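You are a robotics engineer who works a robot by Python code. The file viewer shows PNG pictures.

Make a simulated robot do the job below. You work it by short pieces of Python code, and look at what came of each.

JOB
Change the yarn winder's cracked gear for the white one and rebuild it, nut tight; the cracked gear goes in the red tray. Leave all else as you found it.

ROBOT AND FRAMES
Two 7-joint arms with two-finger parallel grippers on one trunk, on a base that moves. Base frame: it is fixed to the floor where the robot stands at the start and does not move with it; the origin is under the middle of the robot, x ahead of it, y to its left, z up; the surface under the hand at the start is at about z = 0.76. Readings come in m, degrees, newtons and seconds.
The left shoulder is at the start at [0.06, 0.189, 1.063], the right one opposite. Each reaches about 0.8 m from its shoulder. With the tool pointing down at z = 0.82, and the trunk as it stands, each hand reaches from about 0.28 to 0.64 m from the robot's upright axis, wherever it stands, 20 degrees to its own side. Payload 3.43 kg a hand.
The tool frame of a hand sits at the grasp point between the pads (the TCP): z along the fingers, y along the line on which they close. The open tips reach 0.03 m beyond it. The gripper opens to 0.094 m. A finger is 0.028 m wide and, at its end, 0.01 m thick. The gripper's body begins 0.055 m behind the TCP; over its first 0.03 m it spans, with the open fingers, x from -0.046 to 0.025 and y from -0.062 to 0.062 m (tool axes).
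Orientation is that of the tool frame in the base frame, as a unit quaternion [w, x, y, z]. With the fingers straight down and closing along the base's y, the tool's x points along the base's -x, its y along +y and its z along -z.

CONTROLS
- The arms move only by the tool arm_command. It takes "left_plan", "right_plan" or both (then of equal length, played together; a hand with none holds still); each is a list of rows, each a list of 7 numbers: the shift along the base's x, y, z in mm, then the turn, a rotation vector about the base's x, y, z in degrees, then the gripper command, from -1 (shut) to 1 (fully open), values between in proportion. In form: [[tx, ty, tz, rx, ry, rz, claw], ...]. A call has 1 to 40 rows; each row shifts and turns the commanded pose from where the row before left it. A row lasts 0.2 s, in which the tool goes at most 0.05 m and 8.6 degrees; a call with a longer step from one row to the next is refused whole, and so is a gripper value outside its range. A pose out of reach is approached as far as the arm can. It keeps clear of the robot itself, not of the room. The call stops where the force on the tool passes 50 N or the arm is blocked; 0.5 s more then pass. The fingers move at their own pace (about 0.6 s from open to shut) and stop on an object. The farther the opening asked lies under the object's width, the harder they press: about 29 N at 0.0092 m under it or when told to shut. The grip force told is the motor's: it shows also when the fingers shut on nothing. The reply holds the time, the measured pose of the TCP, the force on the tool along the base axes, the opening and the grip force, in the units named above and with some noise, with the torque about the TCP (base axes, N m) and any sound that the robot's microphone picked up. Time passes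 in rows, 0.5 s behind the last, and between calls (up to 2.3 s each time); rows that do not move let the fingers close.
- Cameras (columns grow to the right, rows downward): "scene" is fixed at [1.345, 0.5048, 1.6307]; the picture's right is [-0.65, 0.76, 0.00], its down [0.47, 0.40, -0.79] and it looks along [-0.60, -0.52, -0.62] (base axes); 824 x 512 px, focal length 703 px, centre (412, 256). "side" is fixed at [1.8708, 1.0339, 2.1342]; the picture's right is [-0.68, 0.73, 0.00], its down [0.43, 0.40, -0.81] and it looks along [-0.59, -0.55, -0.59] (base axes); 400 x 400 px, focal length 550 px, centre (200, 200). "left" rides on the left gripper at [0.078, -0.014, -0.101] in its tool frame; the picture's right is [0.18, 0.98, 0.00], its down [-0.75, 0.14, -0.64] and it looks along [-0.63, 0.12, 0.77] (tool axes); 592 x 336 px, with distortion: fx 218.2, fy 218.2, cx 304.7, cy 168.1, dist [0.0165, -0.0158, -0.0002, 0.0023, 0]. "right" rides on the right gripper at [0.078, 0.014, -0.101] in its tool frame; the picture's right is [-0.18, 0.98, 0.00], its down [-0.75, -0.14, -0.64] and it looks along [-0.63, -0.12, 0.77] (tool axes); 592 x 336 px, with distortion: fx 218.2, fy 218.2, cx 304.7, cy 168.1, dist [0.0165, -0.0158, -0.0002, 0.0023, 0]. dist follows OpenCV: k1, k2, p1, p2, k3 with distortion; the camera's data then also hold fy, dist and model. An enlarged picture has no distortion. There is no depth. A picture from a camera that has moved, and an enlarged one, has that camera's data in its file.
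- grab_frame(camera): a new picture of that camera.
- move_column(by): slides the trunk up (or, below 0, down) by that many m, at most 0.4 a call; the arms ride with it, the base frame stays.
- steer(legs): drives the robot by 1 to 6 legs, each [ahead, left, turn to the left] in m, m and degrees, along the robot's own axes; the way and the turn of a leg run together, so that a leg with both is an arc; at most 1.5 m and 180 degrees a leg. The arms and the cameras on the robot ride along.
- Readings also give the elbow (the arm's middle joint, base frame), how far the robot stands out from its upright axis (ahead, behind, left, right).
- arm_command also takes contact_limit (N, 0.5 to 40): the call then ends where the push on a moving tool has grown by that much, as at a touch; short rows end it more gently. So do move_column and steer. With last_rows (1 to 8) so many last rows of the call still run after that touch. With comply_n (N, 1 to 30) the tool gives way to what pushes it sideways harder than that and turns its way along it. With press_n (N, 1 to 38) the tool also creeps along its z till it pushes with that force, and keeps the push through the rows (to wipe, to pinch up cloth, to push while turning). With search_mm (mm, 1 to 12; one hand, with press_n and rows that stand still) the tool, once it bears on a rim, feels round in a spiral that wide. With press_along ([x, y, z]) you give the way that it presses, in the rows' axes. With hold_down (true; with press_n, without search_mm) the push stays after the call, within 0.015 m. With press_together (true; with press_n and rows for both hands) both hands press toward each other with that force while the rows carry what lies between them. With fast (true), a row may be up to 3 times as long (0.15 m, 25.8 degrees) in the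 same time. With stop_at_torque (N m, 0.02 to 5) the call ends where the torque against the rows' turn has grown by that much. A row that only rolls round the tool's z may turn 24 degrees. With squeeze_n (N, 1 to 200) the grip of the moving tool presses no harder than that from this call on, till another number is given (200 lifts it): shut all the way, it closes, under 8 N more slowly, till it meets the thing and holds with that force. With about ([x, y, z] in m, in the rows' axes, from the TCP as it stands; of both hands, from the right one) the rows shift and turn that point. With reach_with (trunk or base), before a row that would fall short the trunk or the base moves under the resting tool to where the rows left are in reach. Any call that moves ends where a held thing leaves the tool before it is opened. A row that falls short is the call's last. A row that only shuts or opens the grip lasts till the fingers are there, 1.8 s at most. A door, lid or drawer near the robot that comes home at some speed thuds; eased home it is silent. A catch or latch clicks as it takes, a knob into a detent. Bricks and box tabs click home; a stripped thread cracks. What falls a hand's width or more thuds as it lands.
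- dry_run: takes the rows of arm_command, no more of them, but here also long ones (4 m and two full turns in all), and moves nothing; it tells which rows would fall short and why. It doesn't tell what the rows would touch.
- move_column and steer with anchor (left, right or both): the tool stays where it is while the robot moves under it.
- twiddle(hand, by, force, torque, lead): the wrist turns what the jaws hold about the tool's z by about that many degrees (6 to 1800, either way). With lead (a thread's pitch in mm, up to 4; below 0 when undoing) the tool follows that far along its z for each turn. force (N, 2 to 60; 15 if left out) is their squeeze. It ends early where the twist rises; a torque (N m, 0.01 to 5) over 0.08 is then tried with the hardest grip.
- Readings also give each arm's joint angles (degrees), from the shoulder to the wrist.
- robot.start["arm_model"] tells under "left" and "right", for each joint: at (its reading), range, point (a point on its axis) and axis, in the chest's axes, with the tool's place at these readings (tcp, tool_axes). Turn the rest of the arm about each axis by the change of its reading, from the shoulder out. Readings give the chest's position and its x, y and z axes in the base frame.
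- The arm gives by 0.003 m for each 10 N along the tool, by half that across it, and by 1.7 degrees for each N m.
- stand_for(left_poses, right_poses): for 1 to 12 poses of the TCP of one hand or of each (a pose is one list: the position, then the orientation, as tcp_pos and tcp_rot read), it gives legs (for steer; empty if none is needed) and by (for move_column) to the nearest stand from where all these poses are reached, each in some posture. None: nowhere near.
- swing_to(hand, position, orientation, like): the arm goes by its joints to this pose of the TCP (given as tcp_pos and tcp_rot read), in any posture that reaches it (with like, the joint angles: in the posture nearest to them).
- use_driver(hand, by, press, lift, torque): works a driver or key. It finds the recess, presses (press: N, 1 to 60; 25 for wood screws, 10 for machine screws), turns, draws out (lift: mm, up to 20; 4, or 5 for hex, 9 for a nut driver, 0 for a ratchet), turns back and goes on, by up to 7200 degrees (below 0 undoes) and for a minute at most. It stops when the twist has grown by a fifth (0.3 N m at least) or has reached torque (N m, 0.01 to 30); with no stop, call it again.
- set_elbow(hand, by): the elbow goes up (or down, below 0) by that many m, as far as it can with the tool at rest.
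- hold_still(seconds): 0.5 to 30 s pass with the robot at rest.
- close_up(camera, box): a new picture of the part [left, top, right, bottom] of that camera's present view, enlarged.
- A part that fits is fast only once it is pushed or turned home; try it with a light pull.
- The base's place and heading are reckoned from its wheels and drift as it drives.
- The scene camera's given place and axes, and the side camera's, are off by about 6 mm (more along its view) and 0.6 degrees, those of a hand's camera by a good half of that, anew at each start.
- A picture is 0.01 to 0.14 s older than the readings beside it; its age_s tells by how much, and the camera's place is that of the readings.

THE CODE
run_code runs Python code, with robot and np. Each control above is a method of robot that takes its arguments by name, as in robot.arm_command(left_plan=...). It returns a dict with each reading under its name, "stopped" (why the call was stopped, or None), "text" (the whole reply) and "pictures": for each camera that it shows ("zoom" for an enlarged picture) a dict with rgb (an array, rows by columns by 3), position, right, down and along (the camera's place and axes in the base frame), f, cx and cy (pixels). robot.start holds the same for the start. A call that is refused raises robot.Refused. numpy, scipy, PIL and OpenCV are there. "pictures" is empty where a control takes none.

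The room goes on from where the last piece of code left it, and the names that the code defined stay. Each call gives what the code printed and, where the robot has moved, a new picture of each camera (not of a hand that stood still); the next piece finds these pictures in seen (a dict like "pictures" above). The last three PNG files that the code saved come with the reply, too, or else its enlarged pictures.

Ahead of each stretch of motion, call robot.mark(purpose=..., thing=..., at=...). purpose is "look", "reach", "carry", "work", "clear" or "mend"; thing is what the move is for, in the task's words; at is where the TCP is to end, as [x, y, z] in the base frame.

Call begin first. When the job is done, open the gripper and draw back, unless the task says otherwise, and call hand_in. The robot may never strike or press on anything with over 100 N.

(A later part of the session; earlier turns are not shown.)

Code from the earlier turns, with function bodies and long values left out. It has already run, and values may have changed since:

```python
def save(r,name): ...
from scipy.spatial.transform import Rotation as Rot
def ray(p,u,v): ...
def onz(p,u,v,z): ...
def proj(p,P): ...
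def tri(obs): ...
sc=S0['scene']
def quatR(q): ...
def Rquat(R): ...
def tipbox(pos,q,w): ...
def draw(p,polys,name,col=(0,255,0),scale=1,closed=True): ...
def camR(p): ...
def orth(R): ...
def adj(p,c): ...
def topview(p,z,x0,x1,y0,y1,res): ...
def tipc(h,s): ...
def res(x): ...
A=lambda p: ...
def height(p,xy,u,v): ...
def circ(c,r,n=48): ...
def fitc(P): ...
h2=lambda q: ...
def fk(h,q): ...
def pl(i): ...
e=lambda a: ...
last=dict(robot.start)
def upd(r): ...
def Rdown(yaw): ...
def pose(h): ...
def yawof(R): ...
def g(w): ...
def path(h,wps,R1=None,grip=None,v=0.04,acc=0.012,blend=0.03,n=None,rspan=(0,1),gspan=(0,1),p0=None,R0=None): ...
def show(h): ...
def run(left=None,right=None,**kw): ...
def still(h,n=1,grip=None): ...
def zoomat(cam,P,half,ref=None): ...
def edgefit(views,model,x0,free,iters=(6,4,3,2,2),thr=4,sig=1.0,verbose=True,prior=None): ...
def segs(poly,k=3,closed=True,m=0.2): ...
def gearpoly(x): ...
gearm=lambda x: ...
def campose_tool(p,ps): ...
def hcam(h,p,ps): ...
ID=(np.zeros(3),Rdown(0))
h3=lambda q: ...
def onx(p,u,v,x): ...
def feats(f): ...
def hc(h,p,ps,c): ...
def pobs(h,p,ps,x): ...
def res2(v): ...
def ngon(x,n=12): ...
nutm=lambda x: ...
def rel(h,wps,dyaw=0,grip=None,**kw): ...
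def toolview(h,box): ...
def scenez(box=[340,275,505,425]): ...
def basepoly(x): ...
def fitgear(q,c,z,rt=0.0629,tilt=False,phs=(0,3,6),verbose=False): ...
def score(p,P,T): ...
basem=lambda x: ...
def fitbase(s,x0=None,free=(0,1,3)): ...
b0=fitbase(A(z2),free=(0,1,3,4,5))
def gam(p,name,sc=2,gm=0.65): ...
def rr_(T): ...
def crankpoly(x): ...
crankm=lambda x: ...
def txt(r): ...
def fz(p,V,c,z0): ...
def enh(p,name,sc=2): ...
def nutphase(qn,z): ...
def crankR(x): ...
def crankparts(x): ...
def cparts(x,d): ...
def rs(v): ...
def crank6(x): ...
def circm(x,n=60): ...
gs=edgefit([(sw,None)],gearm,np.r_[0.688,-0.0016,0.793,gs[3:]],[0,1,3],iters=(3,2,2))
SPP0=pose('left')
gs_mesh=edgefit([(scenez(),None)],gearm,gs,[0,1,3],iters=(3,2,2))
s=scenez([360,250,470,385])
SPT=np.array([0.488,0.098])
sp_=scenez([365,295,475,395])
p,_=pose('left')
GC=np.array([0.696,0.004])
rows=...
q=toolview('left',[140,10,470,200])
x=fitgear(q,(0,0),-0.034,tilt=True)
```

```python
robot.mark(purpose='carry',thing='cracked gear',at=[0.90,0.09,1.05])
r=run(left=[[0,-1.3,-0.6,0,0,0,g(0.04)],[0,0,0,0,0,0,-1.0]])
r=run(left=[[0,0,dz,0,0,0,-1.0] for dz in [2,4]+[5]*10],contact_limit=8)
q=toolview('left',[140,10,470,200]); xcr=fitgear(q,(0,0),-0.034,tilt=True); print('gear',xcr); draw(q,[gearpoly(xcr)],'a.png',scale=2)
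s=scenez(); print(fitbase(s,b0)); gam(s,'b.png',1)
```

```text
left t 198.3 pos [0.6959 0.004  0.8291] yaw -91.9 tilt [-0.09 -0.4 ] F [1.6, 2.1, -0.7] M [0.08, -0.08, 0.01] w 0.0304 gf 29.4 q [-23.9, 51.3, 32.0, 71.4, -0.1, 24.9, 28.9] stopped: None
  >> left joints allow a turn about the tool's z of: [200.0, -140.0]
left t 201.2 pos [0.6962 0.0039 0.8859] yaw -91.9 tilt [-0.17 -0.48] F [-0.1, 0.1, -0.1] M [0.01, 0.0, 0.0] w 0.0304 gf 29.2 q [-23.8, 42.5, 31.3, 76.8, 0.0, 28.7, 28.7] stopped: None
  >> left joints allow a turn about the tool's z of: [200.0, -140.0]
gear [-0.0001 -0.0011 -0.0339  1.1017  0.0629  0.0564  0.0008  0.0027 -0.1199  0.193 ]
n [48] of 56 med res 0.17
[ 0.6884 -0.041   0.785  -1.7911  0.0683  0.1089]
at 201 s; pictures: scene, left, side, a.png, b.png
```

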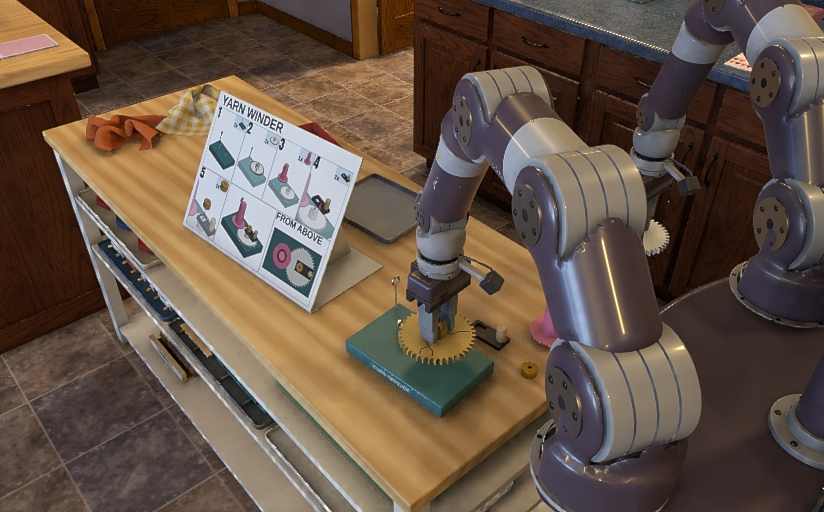

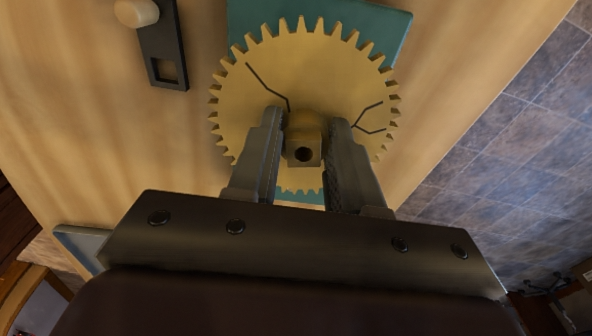

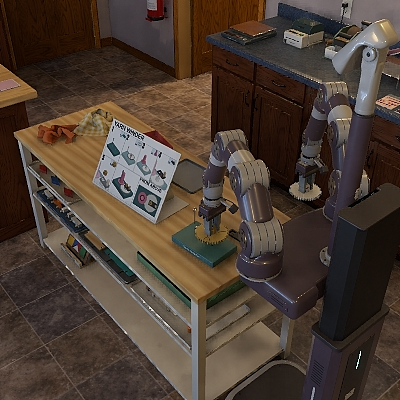

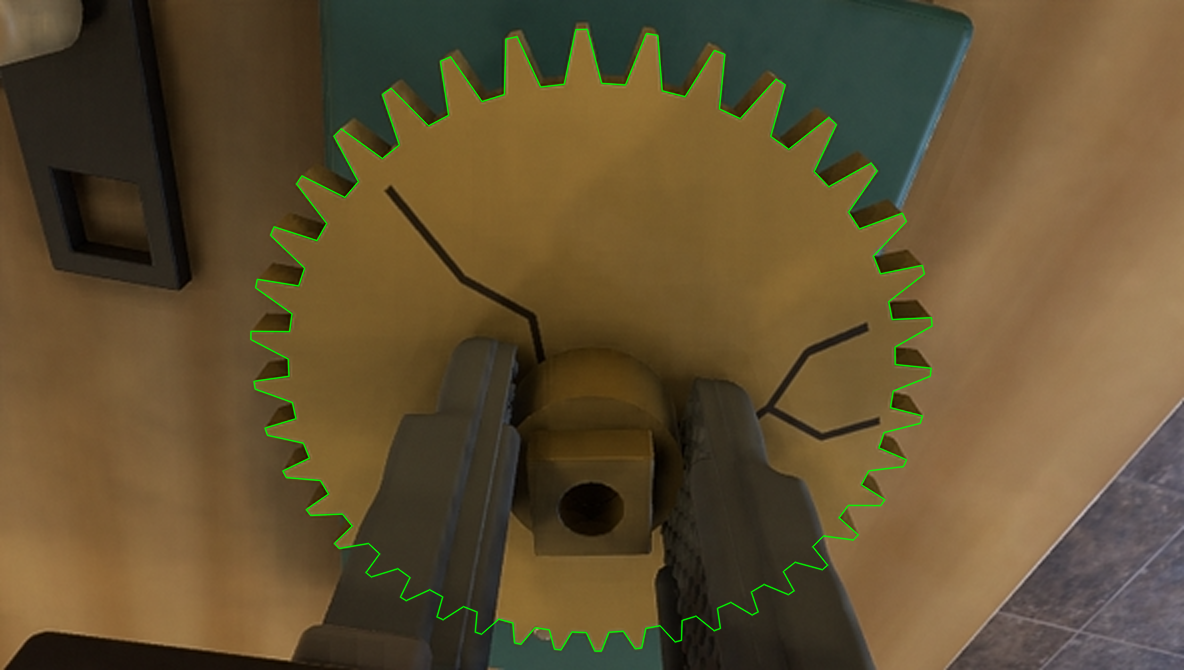

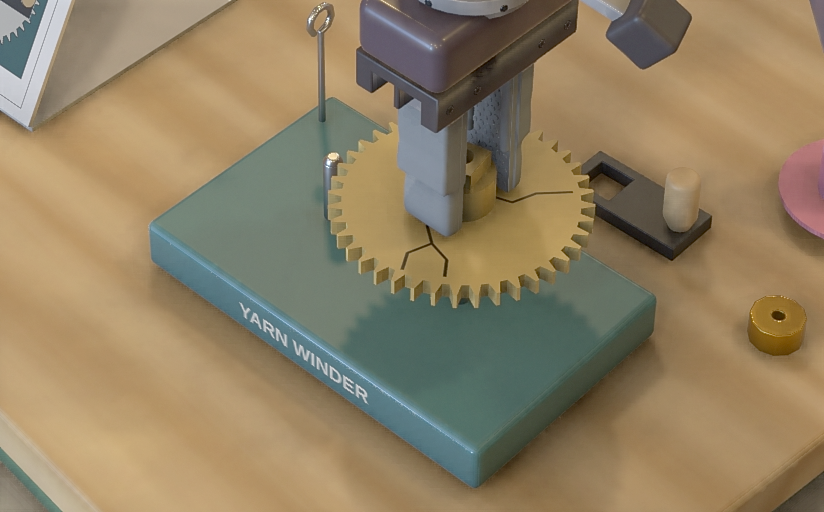

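```python
s=scenez([385,290,490,390]); gref=fitgear(s,(0.6874,-0.002),0.793+0.056); print('hover ref',gref)
gref2=edgefit([(s,None)],gearm,gref,[0,1,2,3],iters=(2,2)); print(gref2, last['left_tcp_pos'])
q=hcam('right',robot.close_up(camera='right',box=[140,10,470,200])['pictures']['zoom'],ID)
xh=fitgear(q,(0,0),-0.032,tilt=True); print('white in tool (yaw0)',xh)
def onz_top(q,x,u): 
    z=height(q,x[:2],*u); return z-x[2],onz(q,*u,z)[:2]
print(onz_top(q,xh,h2((591,517))))
PARK=np.array([0.975,0.045,1.0]); pl_,_=pose('left'); pr_,_=pose('right')
rl=path('left',[[pl_[0],pl_[1],0.93],PARK],Rdown(-92),blend=0.04,v=0.035,acc=0.008)
PIN=np.array([0.6962,0.0035])
Rw_=Rdown(-90+1.05-((xh[3]+4.5)%9-4.5)); print(yawof(Rw_))
off=Rw_@Rdown(0).T@np.r_[xh[:2],0]; tgt=np.r_[PIN-off[:2],0.885]; print(tgt)
rr_=path('right',[[0.36,0.11,0.95],[tgt[0],tgt[1],0.95],tgt],Rw_,blend=0.05,v=0.04,acc=0.008)
rr_=still('right',2)+rr_
n=max(len(rl),len(rr_)); print(len(rl),len(rr_))
print(robot.dry_run(left_plan=rl+[[0]*6+[-1.0]]*(n-len(rl)),right_plan=rr_)['text'])
print(proj(A(sc),[PARK-[0.008,0.006,0.03],PARK+[-0.008,-0.006,0.1],PARK+[-0.008,-0.006,0.2],[0.95,0.15,1.42]]))
```

```text
hover ref [ 0.6873 -0.0031  0.8497  0.841   0.0629  0.0564  0.0008  0.0027  0.      0.    ]
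n [260] of 320 med res 0.26
[ 0.6873 -0.0031  0.8497  0.8411  0.0629  0.0564  0.0008  0.0027  0.      0.    ] [0.6962, 0.0039, 0.8859]
white in tool (yaw0) [ 0.0001 -0.0001 -0.0331  8.8525  0.0629  0.0564  0.0008  0.0027 -0.1338  0.0683]
(np.float64(0.026876714407050223), array([ 0.0002, -0.0001]))
-88.80253306607429
[0.6963 0.0036 0.885 ]
13 19
every row is in reach
[[322.1862 395.6259]
 [313.8967 316.9939]
 [306.2986 244.9195]
 [395.5991  62.5954]]
at 201 s; pictures: scene, side, 194_zoom.png, 195_zoom.png
```

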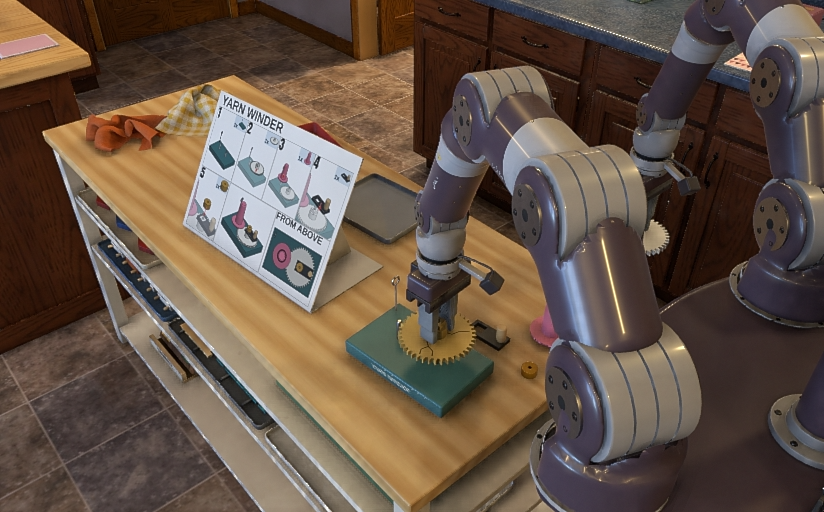

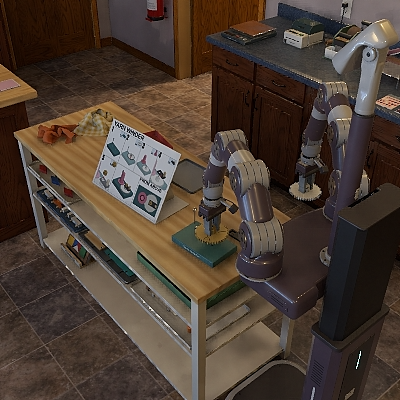

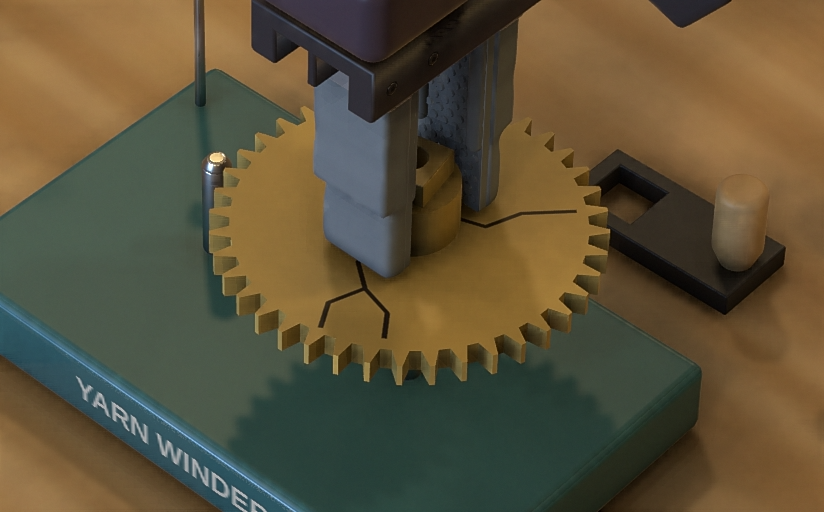

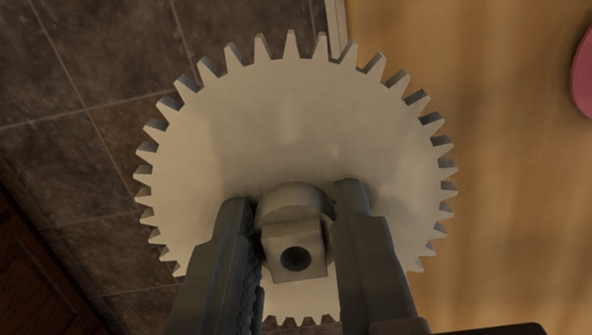

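```python
PARK=np.array([1.01,0.025,1.0])
rl=path('left',[[pl_[0]+0.02,pl_[1],0.93],PARK],Rdown(-92),blend=0.04,v=0.04,acc=0.008)
n=max(len(rl),len(rr_)); print(robot.dry_run(left_plan=rl+[[0]*6+[-1.0]]*(n-len(rl)),right_plan=rr_)['text'])
robot.mark(purpose='carry',thing='white gear',at=[float(tgt[0]),float(tgt[1]),0.8285])
r=run(left=rl,right=rr_)
s=scenez([385,290,490,390]); gw=fitgear(s,(0.6874,-0.002),0.793+0.056); print('hover white',gw); draw(s,[gearpoly(gw)],'b.png')
ql=robot.close_up(camera='left',box=[30,40,190,170])['pictures']['zoom']; gam(ql,'a.png')
```

```text
every row is in reach
left t 206.1 pos [1.0095 0.0229 0.9999] yaw -91.9 tilt [-0.08  0.08] F [0.0, -0.3, -0.7] M [0.01, -0.02, -0.01] w 0.0304 gf 29.0 q [21.3, 16.5, 32.3, 98.0, 0.1, 33.2, -16.6] stopped: None
right t 206.1 pos [0.6966 0.0036 0.8854] yaw -88.8 tilt [0. 0.] F [-0.7, -0.6, -0.8] M [-0.04, -0.04, 0.0] w 0.0309 gf 29.2 q [-26.8, 49.4, 19.8, 81.2, 0.1, 29.4, 18.7] stopped: None
  >> left joints allow a turn about the tool's z of: [150.0, -180.0] | right joints allow a turn about the tool's z of: [150.0, -190.0]
hover white [ 0.6875 -0.003   0.8486  0.7708  0.0629  0.0564  0.0008  0.0027  0.      0.    ]
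at 206 s; pictures: scene, right, left, side, b.png, a.png
```

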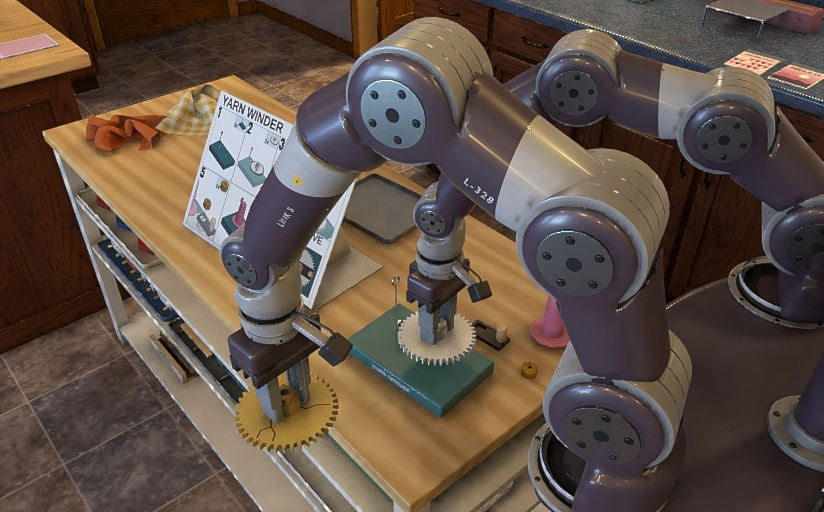

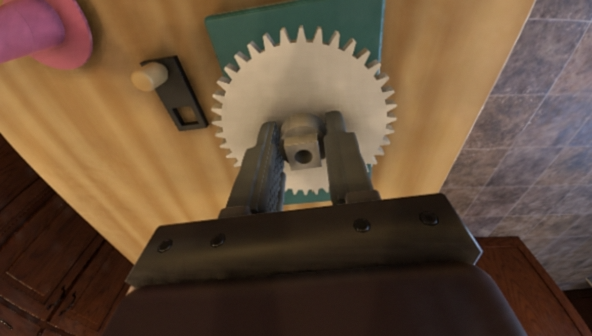

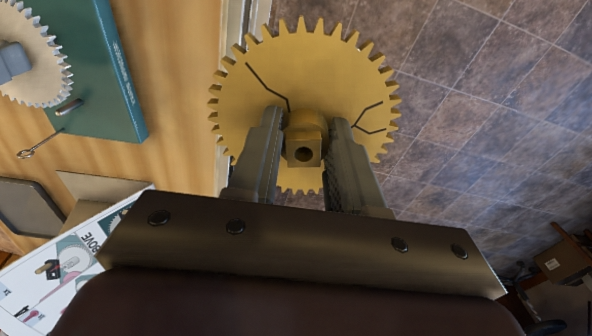

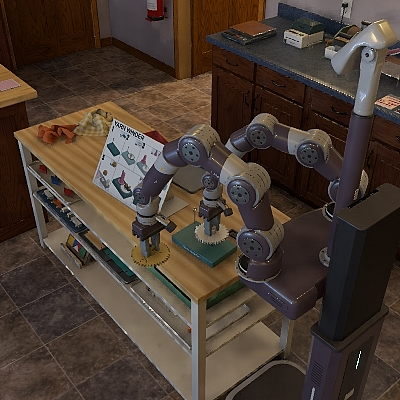

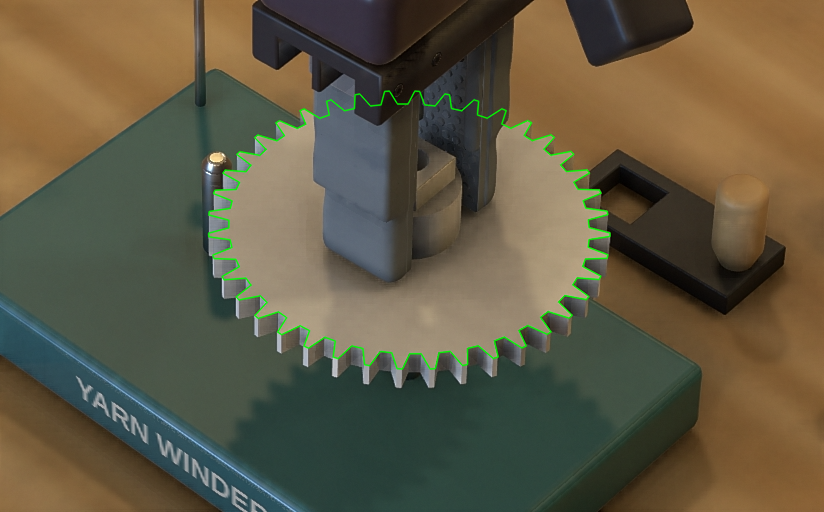

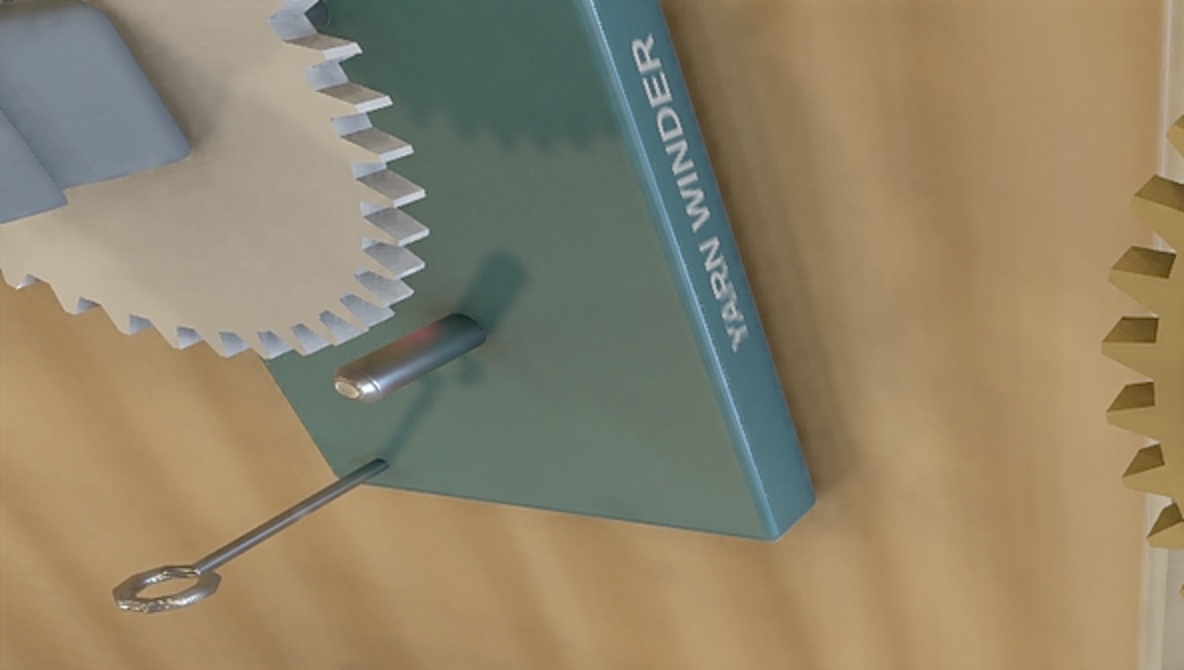

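```python
robot.mark(purpose='carry',thing='white gear',at=[0.6963,0.004,0.8285])
rows=[[0,0.4,-4,0,0,0,-1.0],[0,0.3,-5,0,0,0,-1.0]]+[[0,0,-3,0,0,0,-1.0]]*6+[[0,0,-4.5,0,0,0,-1.0]]*5+[[0,0,-2,0,0,0,-1.0]]*7
r=run(right=rows,contact_limit=6)
s=scenez([385,300,490,400]); gw=fitgear(s,(0.6874,-0.002),0.793+last['right_tcp_pos'][2]-0.829); print('white',gw); draw(s,[gearpoly(gw)],'b.png')
q=toolview('right',[140,10,470,200]); gam(q,'a.png'); print(fitbase(scenez(),b0))
```

```text
right t 210.3 pos [0.6957 0.0038 0.8289] yaw -88.8 tilt [0.08 0.08] F [-0.7, 1.1, 0.4] M [0.11, 0.04, -0.02] w 0.0309 gf 29.2 q [-26.7, 57.8, 20.9, 75.7, 0.1, 25.5, 18.7] stopped: stopped in row 19 (right hand): the force on the tool changed by as much as was asked; the commanded pose now lies on the row's line, as far along as the tool got
  >> right joints allow a turn about the tool's z of: [150.0, -190.0] | stopped in row 19 (right hand): the force on the tool changed by as much as was asked; the commanded pose now lies on the row's line, as far along as the tool got
white [ 0.6873 -0.0022  0.7925  0.7655  0.0629  0.0564  0.0008  0.0027  0.      0.    ]
n [46] of 56 med res 0.25
[ 0.6884 -0.041   0.785  -1.7619  0.0683  0.1089]
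at 210 s; pictures: scene, right, side, b.png, a.png
```

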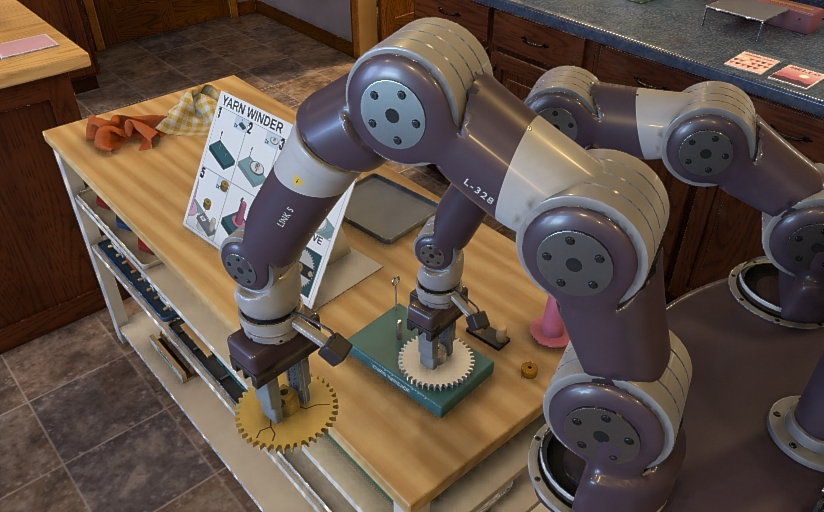

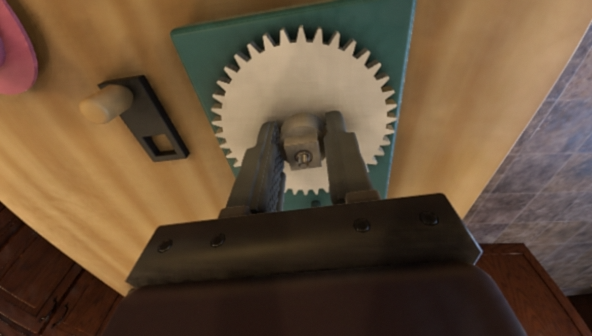

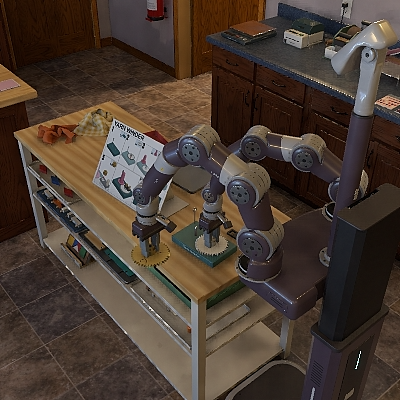

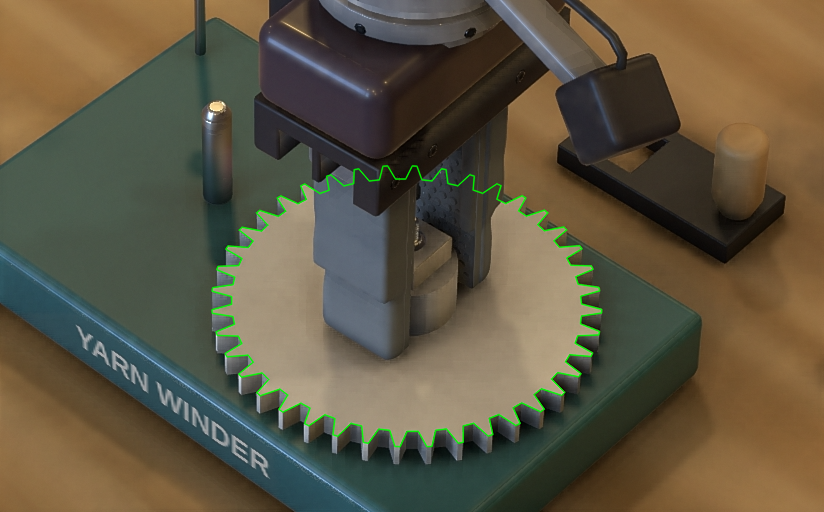

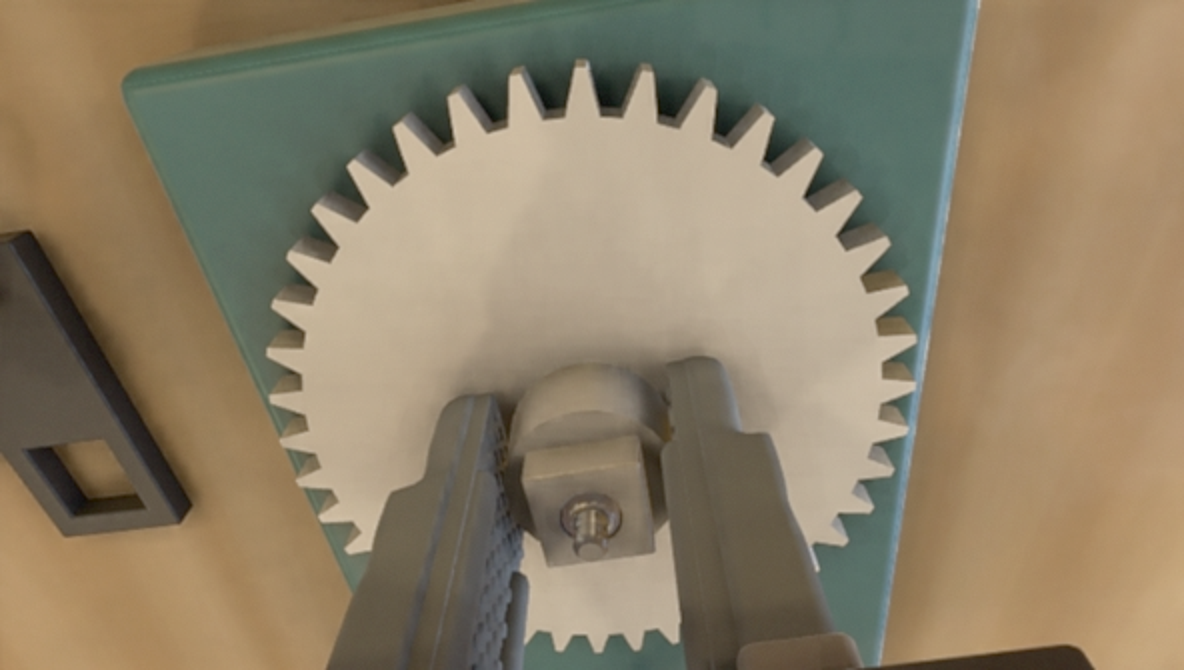

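```python
p,_=pose('right'); PINR=np.array([0.696,0.0038])
robot.mark(purpose='clear',thing='white gear',at=[p[0],p[1],0.89])
r=run(right=still('right',1,g(0.05)))
SPT2=np.array([0.4883,0.099])
rows=path('right',[[p[0],p[1],0.905],[*SPT2,0.935],[*SPT2,0.8145]],Rdown(-91.8),g(0.068),blend=0.035,v=0.036,acc=0.008,gspan=(0.2,0.5),rspan=(0.2,0.7))
print(len(rows),robot.dry_run(right_plan=rows)['text'])
robot.mark(purpose='reach',thing='spool',at=[*SPT2,0.8145])
r=run(right=rows)
q=toolview('right',[170,10,440,195]); 
xf=edgefit([(q,None)],circm,[0,0,-0.0425,0.040],[0,1],iters=(12,8,5,3,2)); print(xf)
draw(q,[circm(xf)[0]],'a.png',scale=2)
s=scenez([365,295,485,400]); gw=fitgear(s,(0.6874,-0.002),0.793); print('white',gw); gam(s,'b.png',2); s_pins=s
```

```text
right t 210.9 pos [0.6958 0.0033 0.829 ] yaw -88.7 tilt [-0.    0.16] F [-0.7, -0.1, 0.0] M [0.01, 0.02, 0.0] w 0.0505 gf 0.1 q [-26.8, 57.9, 20.8, 75.6, 0.0, 25.7, 18.7] stopped: None
  >> right joints allow a turn about the tool's z of: [150.0, -190.0]
15 every row is in reach
right t 214.2 pos [0.4881 0.0999 0.8137] yaw -91.6 tilt [-0.32  0.17] F [-0.1, 0.3, 0.2] M [0.02, -0.02, 0.01] w 0.0676 gf 0.1 q [2.6, 44.5, 35.9, 95.5, -3.8, 4.0, -3.9] stopped: None
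  >> right joints allow a turn about the tool's z of: [340.0, -320.0]
n [37] of 60 med res 0.41
[-0.0006 -0.0001 -0.0425  0.04  ]
white [ 0.6873 -0.0022  0.7925  0.7158  0.0629  0.0564  0.0008  0.0027  0.      0.    ]
at 214 s; pictures: scene, right, side, a.png, b.png
```

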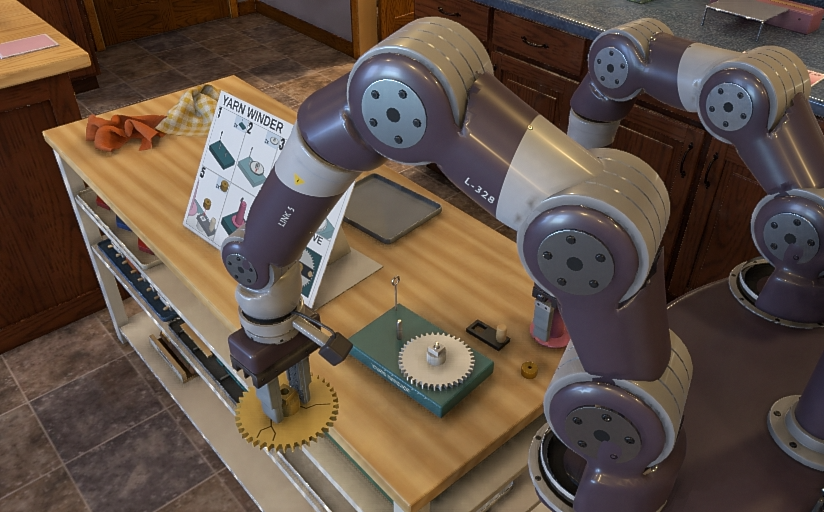

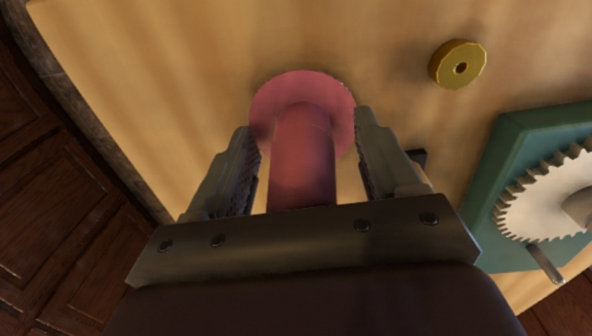

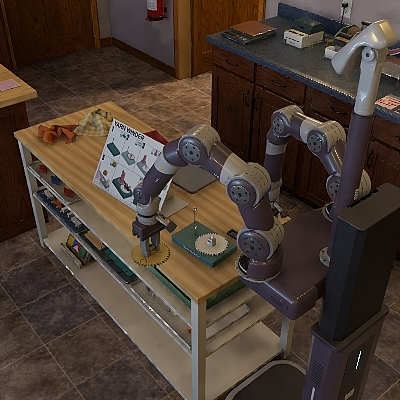

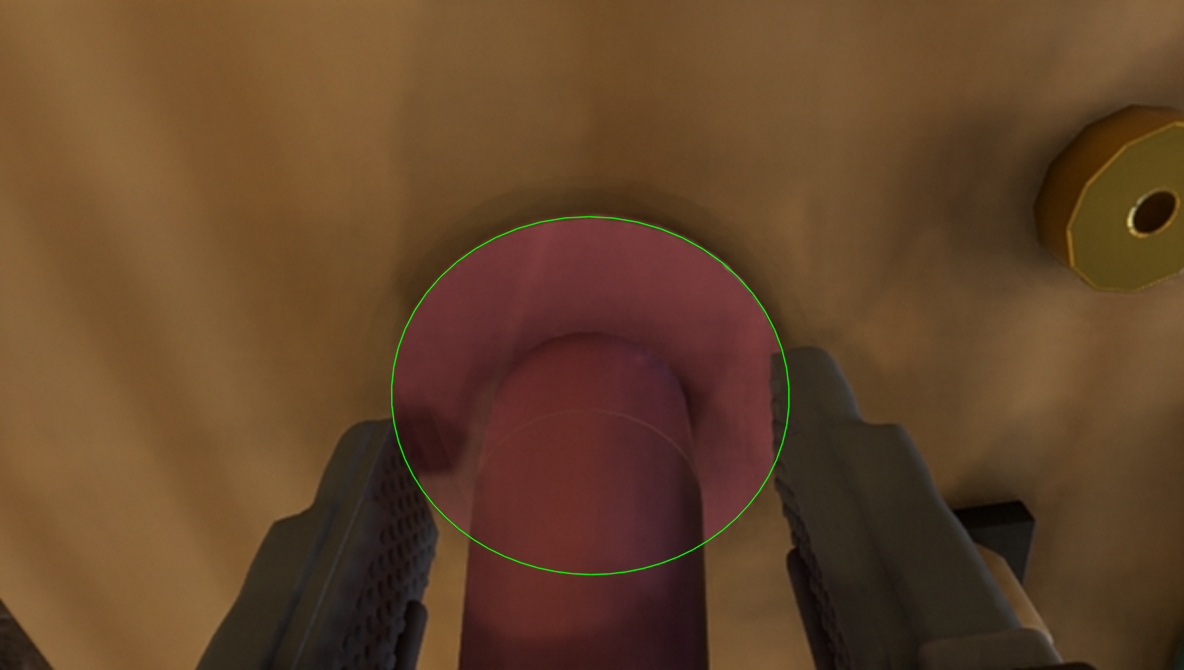

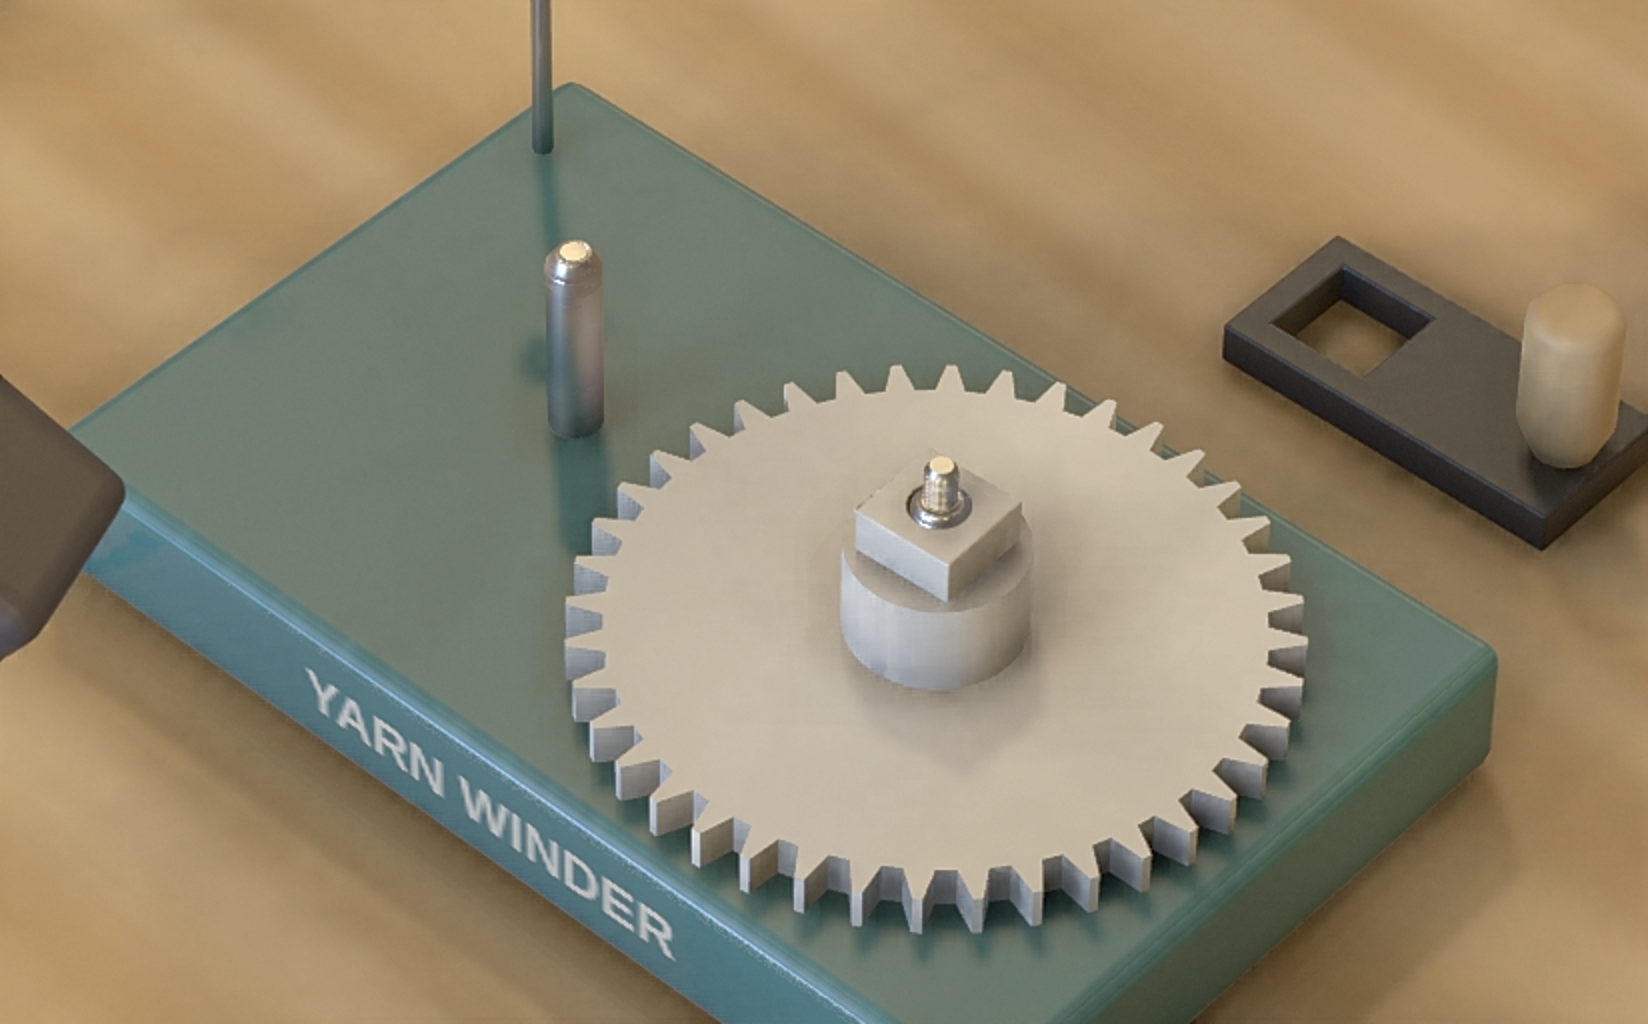

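```python
pb=onz(s,*h2((576,417)),gw[2]-0.008); print('pin-gear',pb-gw[:3],'pin top',height(s,pb[:2],*h2((573,251)))-gw[2], onz(s,*h2((573,251)),height(s,pb[:2],*h2((573,251))))-gw[:3])
dS=Rot.from_euler('z',0.3,degrees=True).apply(pb-gw[:3])[:2]; SPR=PINR+dS; print(SPR,SPP0[0])
robot.mark(purpose='carry',thing='spool',at=[float(SPR[0]),float(SPR[1]),0.8445])
r=run(right=[[-0.5,0,0,0,0,0,g(0.05)],[0,0,0,0,0,0,-1.0]]); p,_=pose('right')
rows=path('right',[[p[0],p[1],0.915],[*SPR,0.92],[*SPR,0.894]],Rdown(-91.7),blend=0.035,v=0.036,acc=0.008)
print(len(rows),robot.dry_run(right_plan=rows)['text'])
r=run(right=rows)
q=toolview('right',[150,0,460,195]); 
xf=edgefit([(q,None)],circm,[0,0,-0.0425,0.040],[0,1],iters=(8,5,3,2)); print('flange',xf)
xg=fitgear(q,(0.002,0.083),0.7955-0.894); print('gear',xg,'pin rel tool',xg[:2]+dS)
draw(q,[circm(xf)[0],gearpoly(xg)],'a.png',scale=2)
s=scenez([360,265,470,385]); gam(s,'b.png',2)
```

```text
pin-gear [-0.003  -0.0842 -0.008 ] pin top 0.031639080300379985 [-0.0028 -0.0845  0.0316]
[ 0.6934 -0.0804] [ 0.6944 -0.0808  0.8444]
right t 215.6 pos [0.4879 0.1    0.8152] yaw -91.8 tilt [-0.08 -0.08] F [0.1, 0.1, 0.4] M [0.01, 0.01, 0.01] w 0.0385 gf 28.8 q [3.0, 44.8, 35.3, 96.0, -0.5, 3.7, -7.5] stopped: None
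  >> right joints allow a turn about the tool's z of: [340.0, -320.0]
15 every row is in reach
right t 219.2 pos [ 0.6949 -0.0804  0.8928] yaw -91.8 tilt [-0.08 -0.08] F [0.4, -0.1, -1.0] M [0.01, -0.03, 0.01] w 0.0385 gf 28.9 q [-23.5, 63.8, 10.8, 58.8, -0.2, 46.3, 18.5] stopped: None
  >> right joints allow a turn about the tool's z of: [150.0, -190.0]
n [34] of 60 med res 0.26
flange [ 0.0002  0.0004 -0.0425  0.04  ]
gear [ 0.0011  0.0857 -0.0975  9.9944  0.0629  0.0564  0.0008  0.0027  0.      0.    ] pin rel tool [-0.0015  0.0014]
at 219 s; pictures: scene, right, side, a.png, b.png
```

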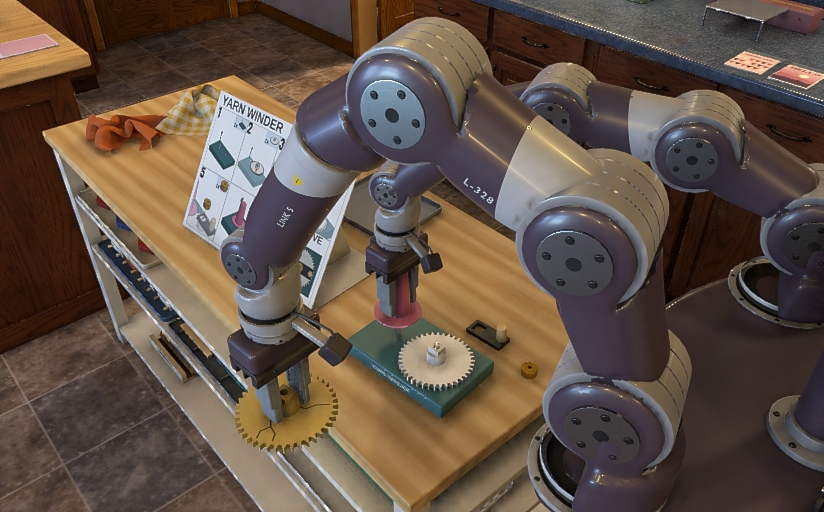

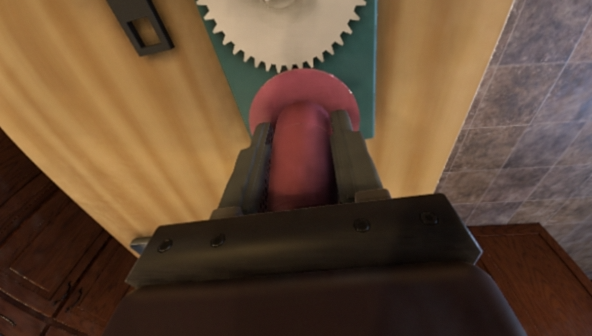

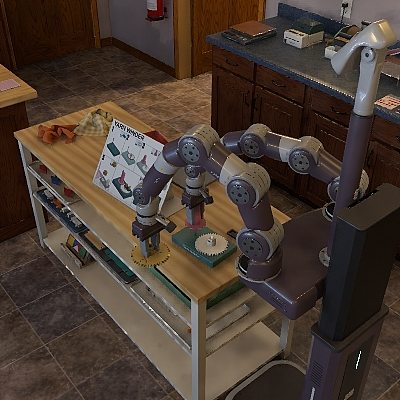

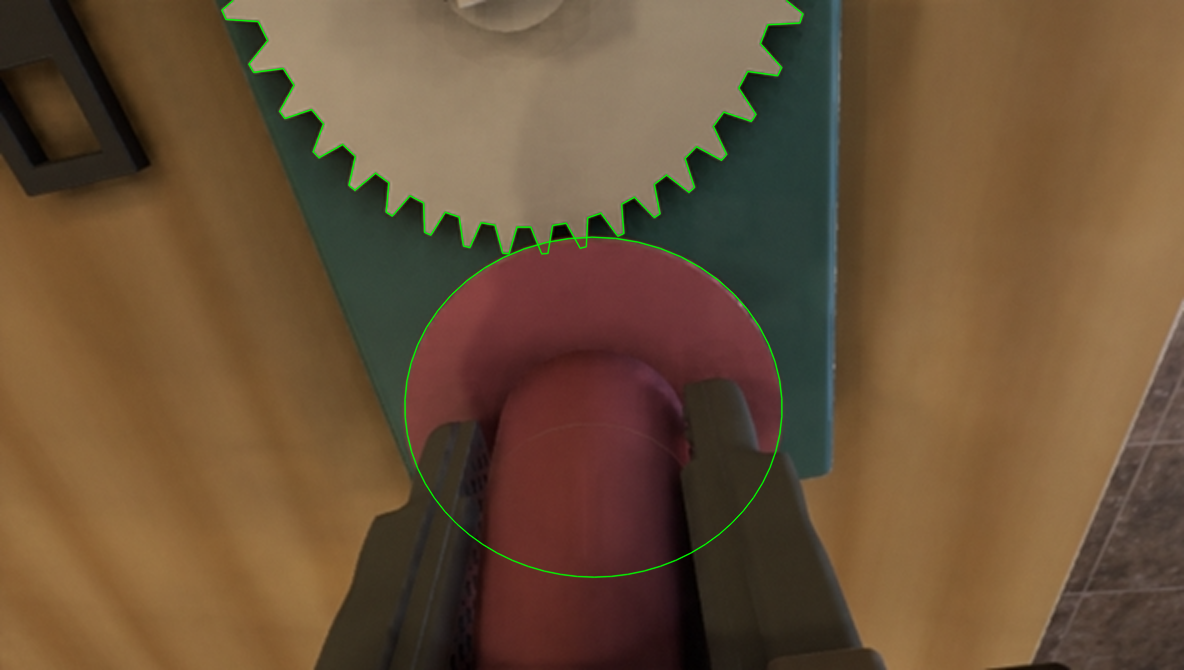

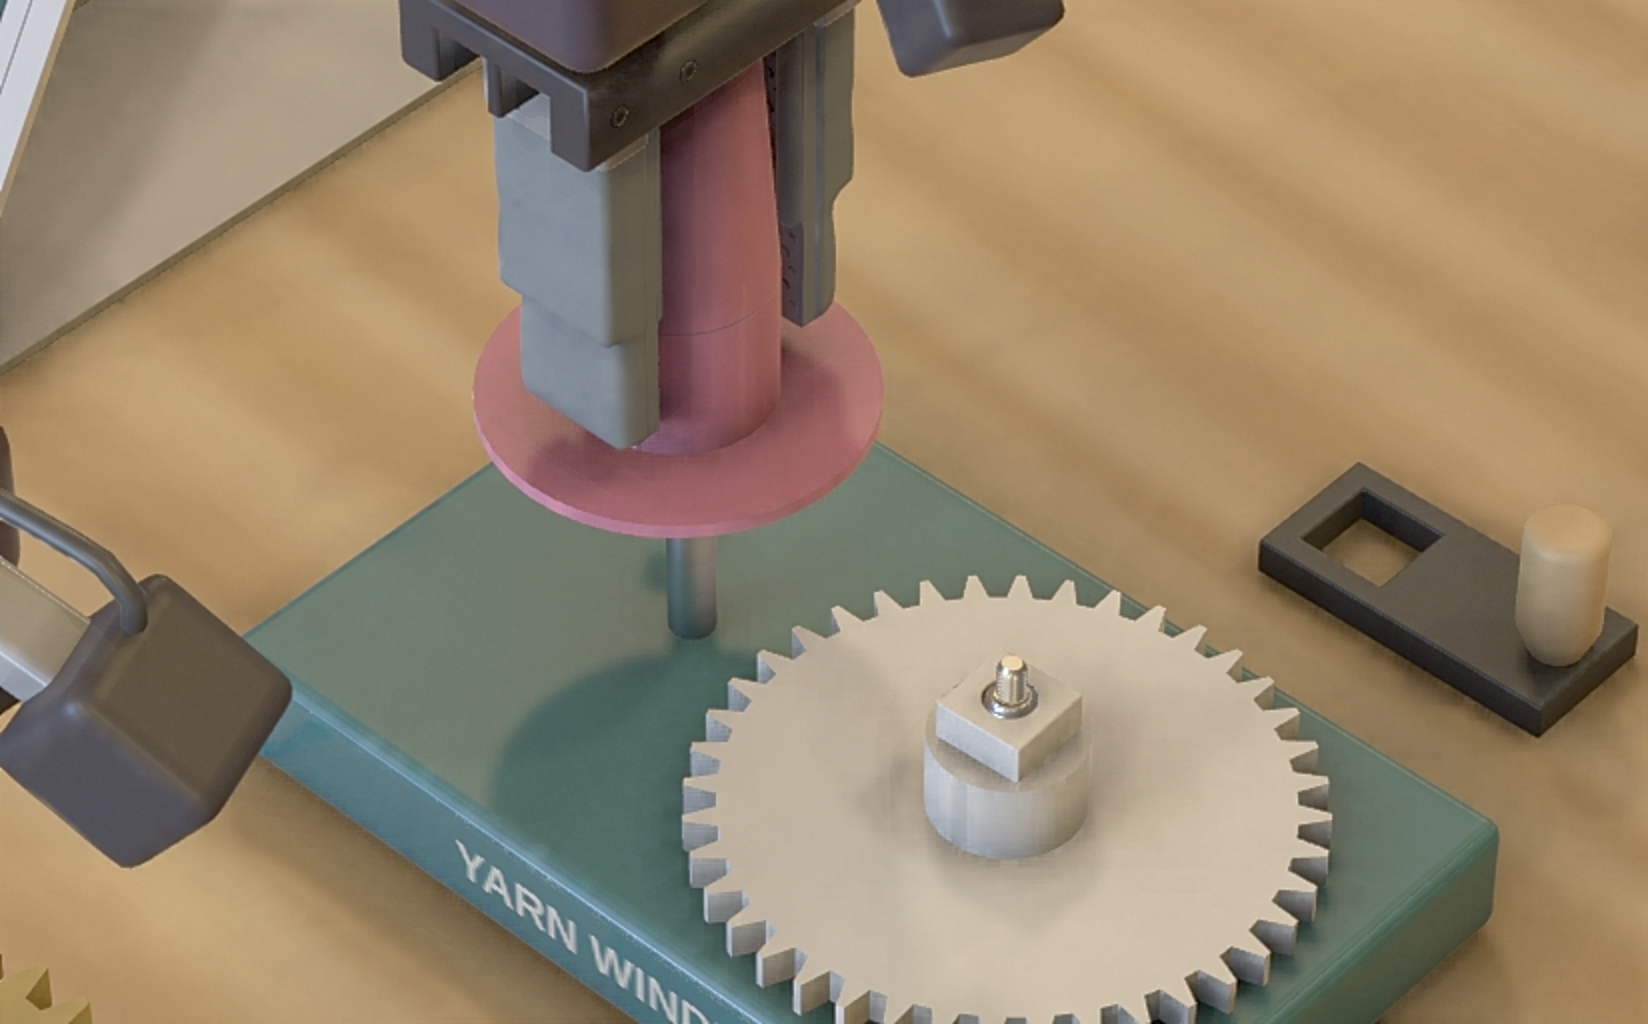

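```python
rows=[[-0.9,0.6,-2,0,0,0,-1.0],[-0.8,0.5,-3,0,0,0,-1.0]]+[[0,0,-3,0,0,0,-1.0]]*5+[[0,0,-4.5,0,0,0,-1.0]]*3+[[0,0,-2,0,0,0,-1.0]]*11
r=run(right=rows,contact_limit=6)
q=toolview('right',[150,0,460,195]); 
xf=edgefit([(q,None)],circm,[0,0,-0.0425,0.040],[0,1],iters=(8,5,3,2)); print('flange',xf)
xg=fitgear(q,(0.0026,0.0842),0.7955-last['right_tcp_pos'][2]); print('gear',xg,'pin rel tool',xg[:2]+dS)
draw(q,[circm(xf)[0],gearpoly(xg)],'a.png',scale=2)
s=scenez([360,270,470,385]); gam(s,'b.png',2); print(fitgear(s,(0.6874,-0.002),0.793))
```

```text
right t 223.7 pos [ 0.693  -0.0797  0.8444] yaw -91.8 tilt [-0.08 -0.08] F [2.0, -0.6, -0.2] M [-0.01, 0.0, 0.0] w 0.0385 gf 29.1 q [-23.4, 70.5, 11.3, 54.7, -0.1, 43.2, 18.4] stopped: stopped in row 20 (right hand): the force on the tool changed by as much as was asked; the commanded pose now lies on the row's line, as far along as the tool got
  >> right joints allow a turn about the tool's z of: [150.0, -190.0] | stopped in row 20 (right hand): the force on the tool changed by as much as was asked; the commanded pose now lies on the row's line, as far along as the tool got
n [34] of 60 med res 0.45
flange [ 0.0002 -0.0002 -0.0425  0.04  ]
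gear [ 0.0025  0.0838 -0.0481  1.0028  0.0629  0.0564  0.0008  0.0027  0.      0.    ] pin rel tool [-0.0001 -0.0004]
[ 0.6873 -0.0022  0.7927  0.7298  0.0629  0.0564  0.0008  0.0027  0.      0.    ]
at 224 s; pictures: scene, right, side, a.png, b.png
```

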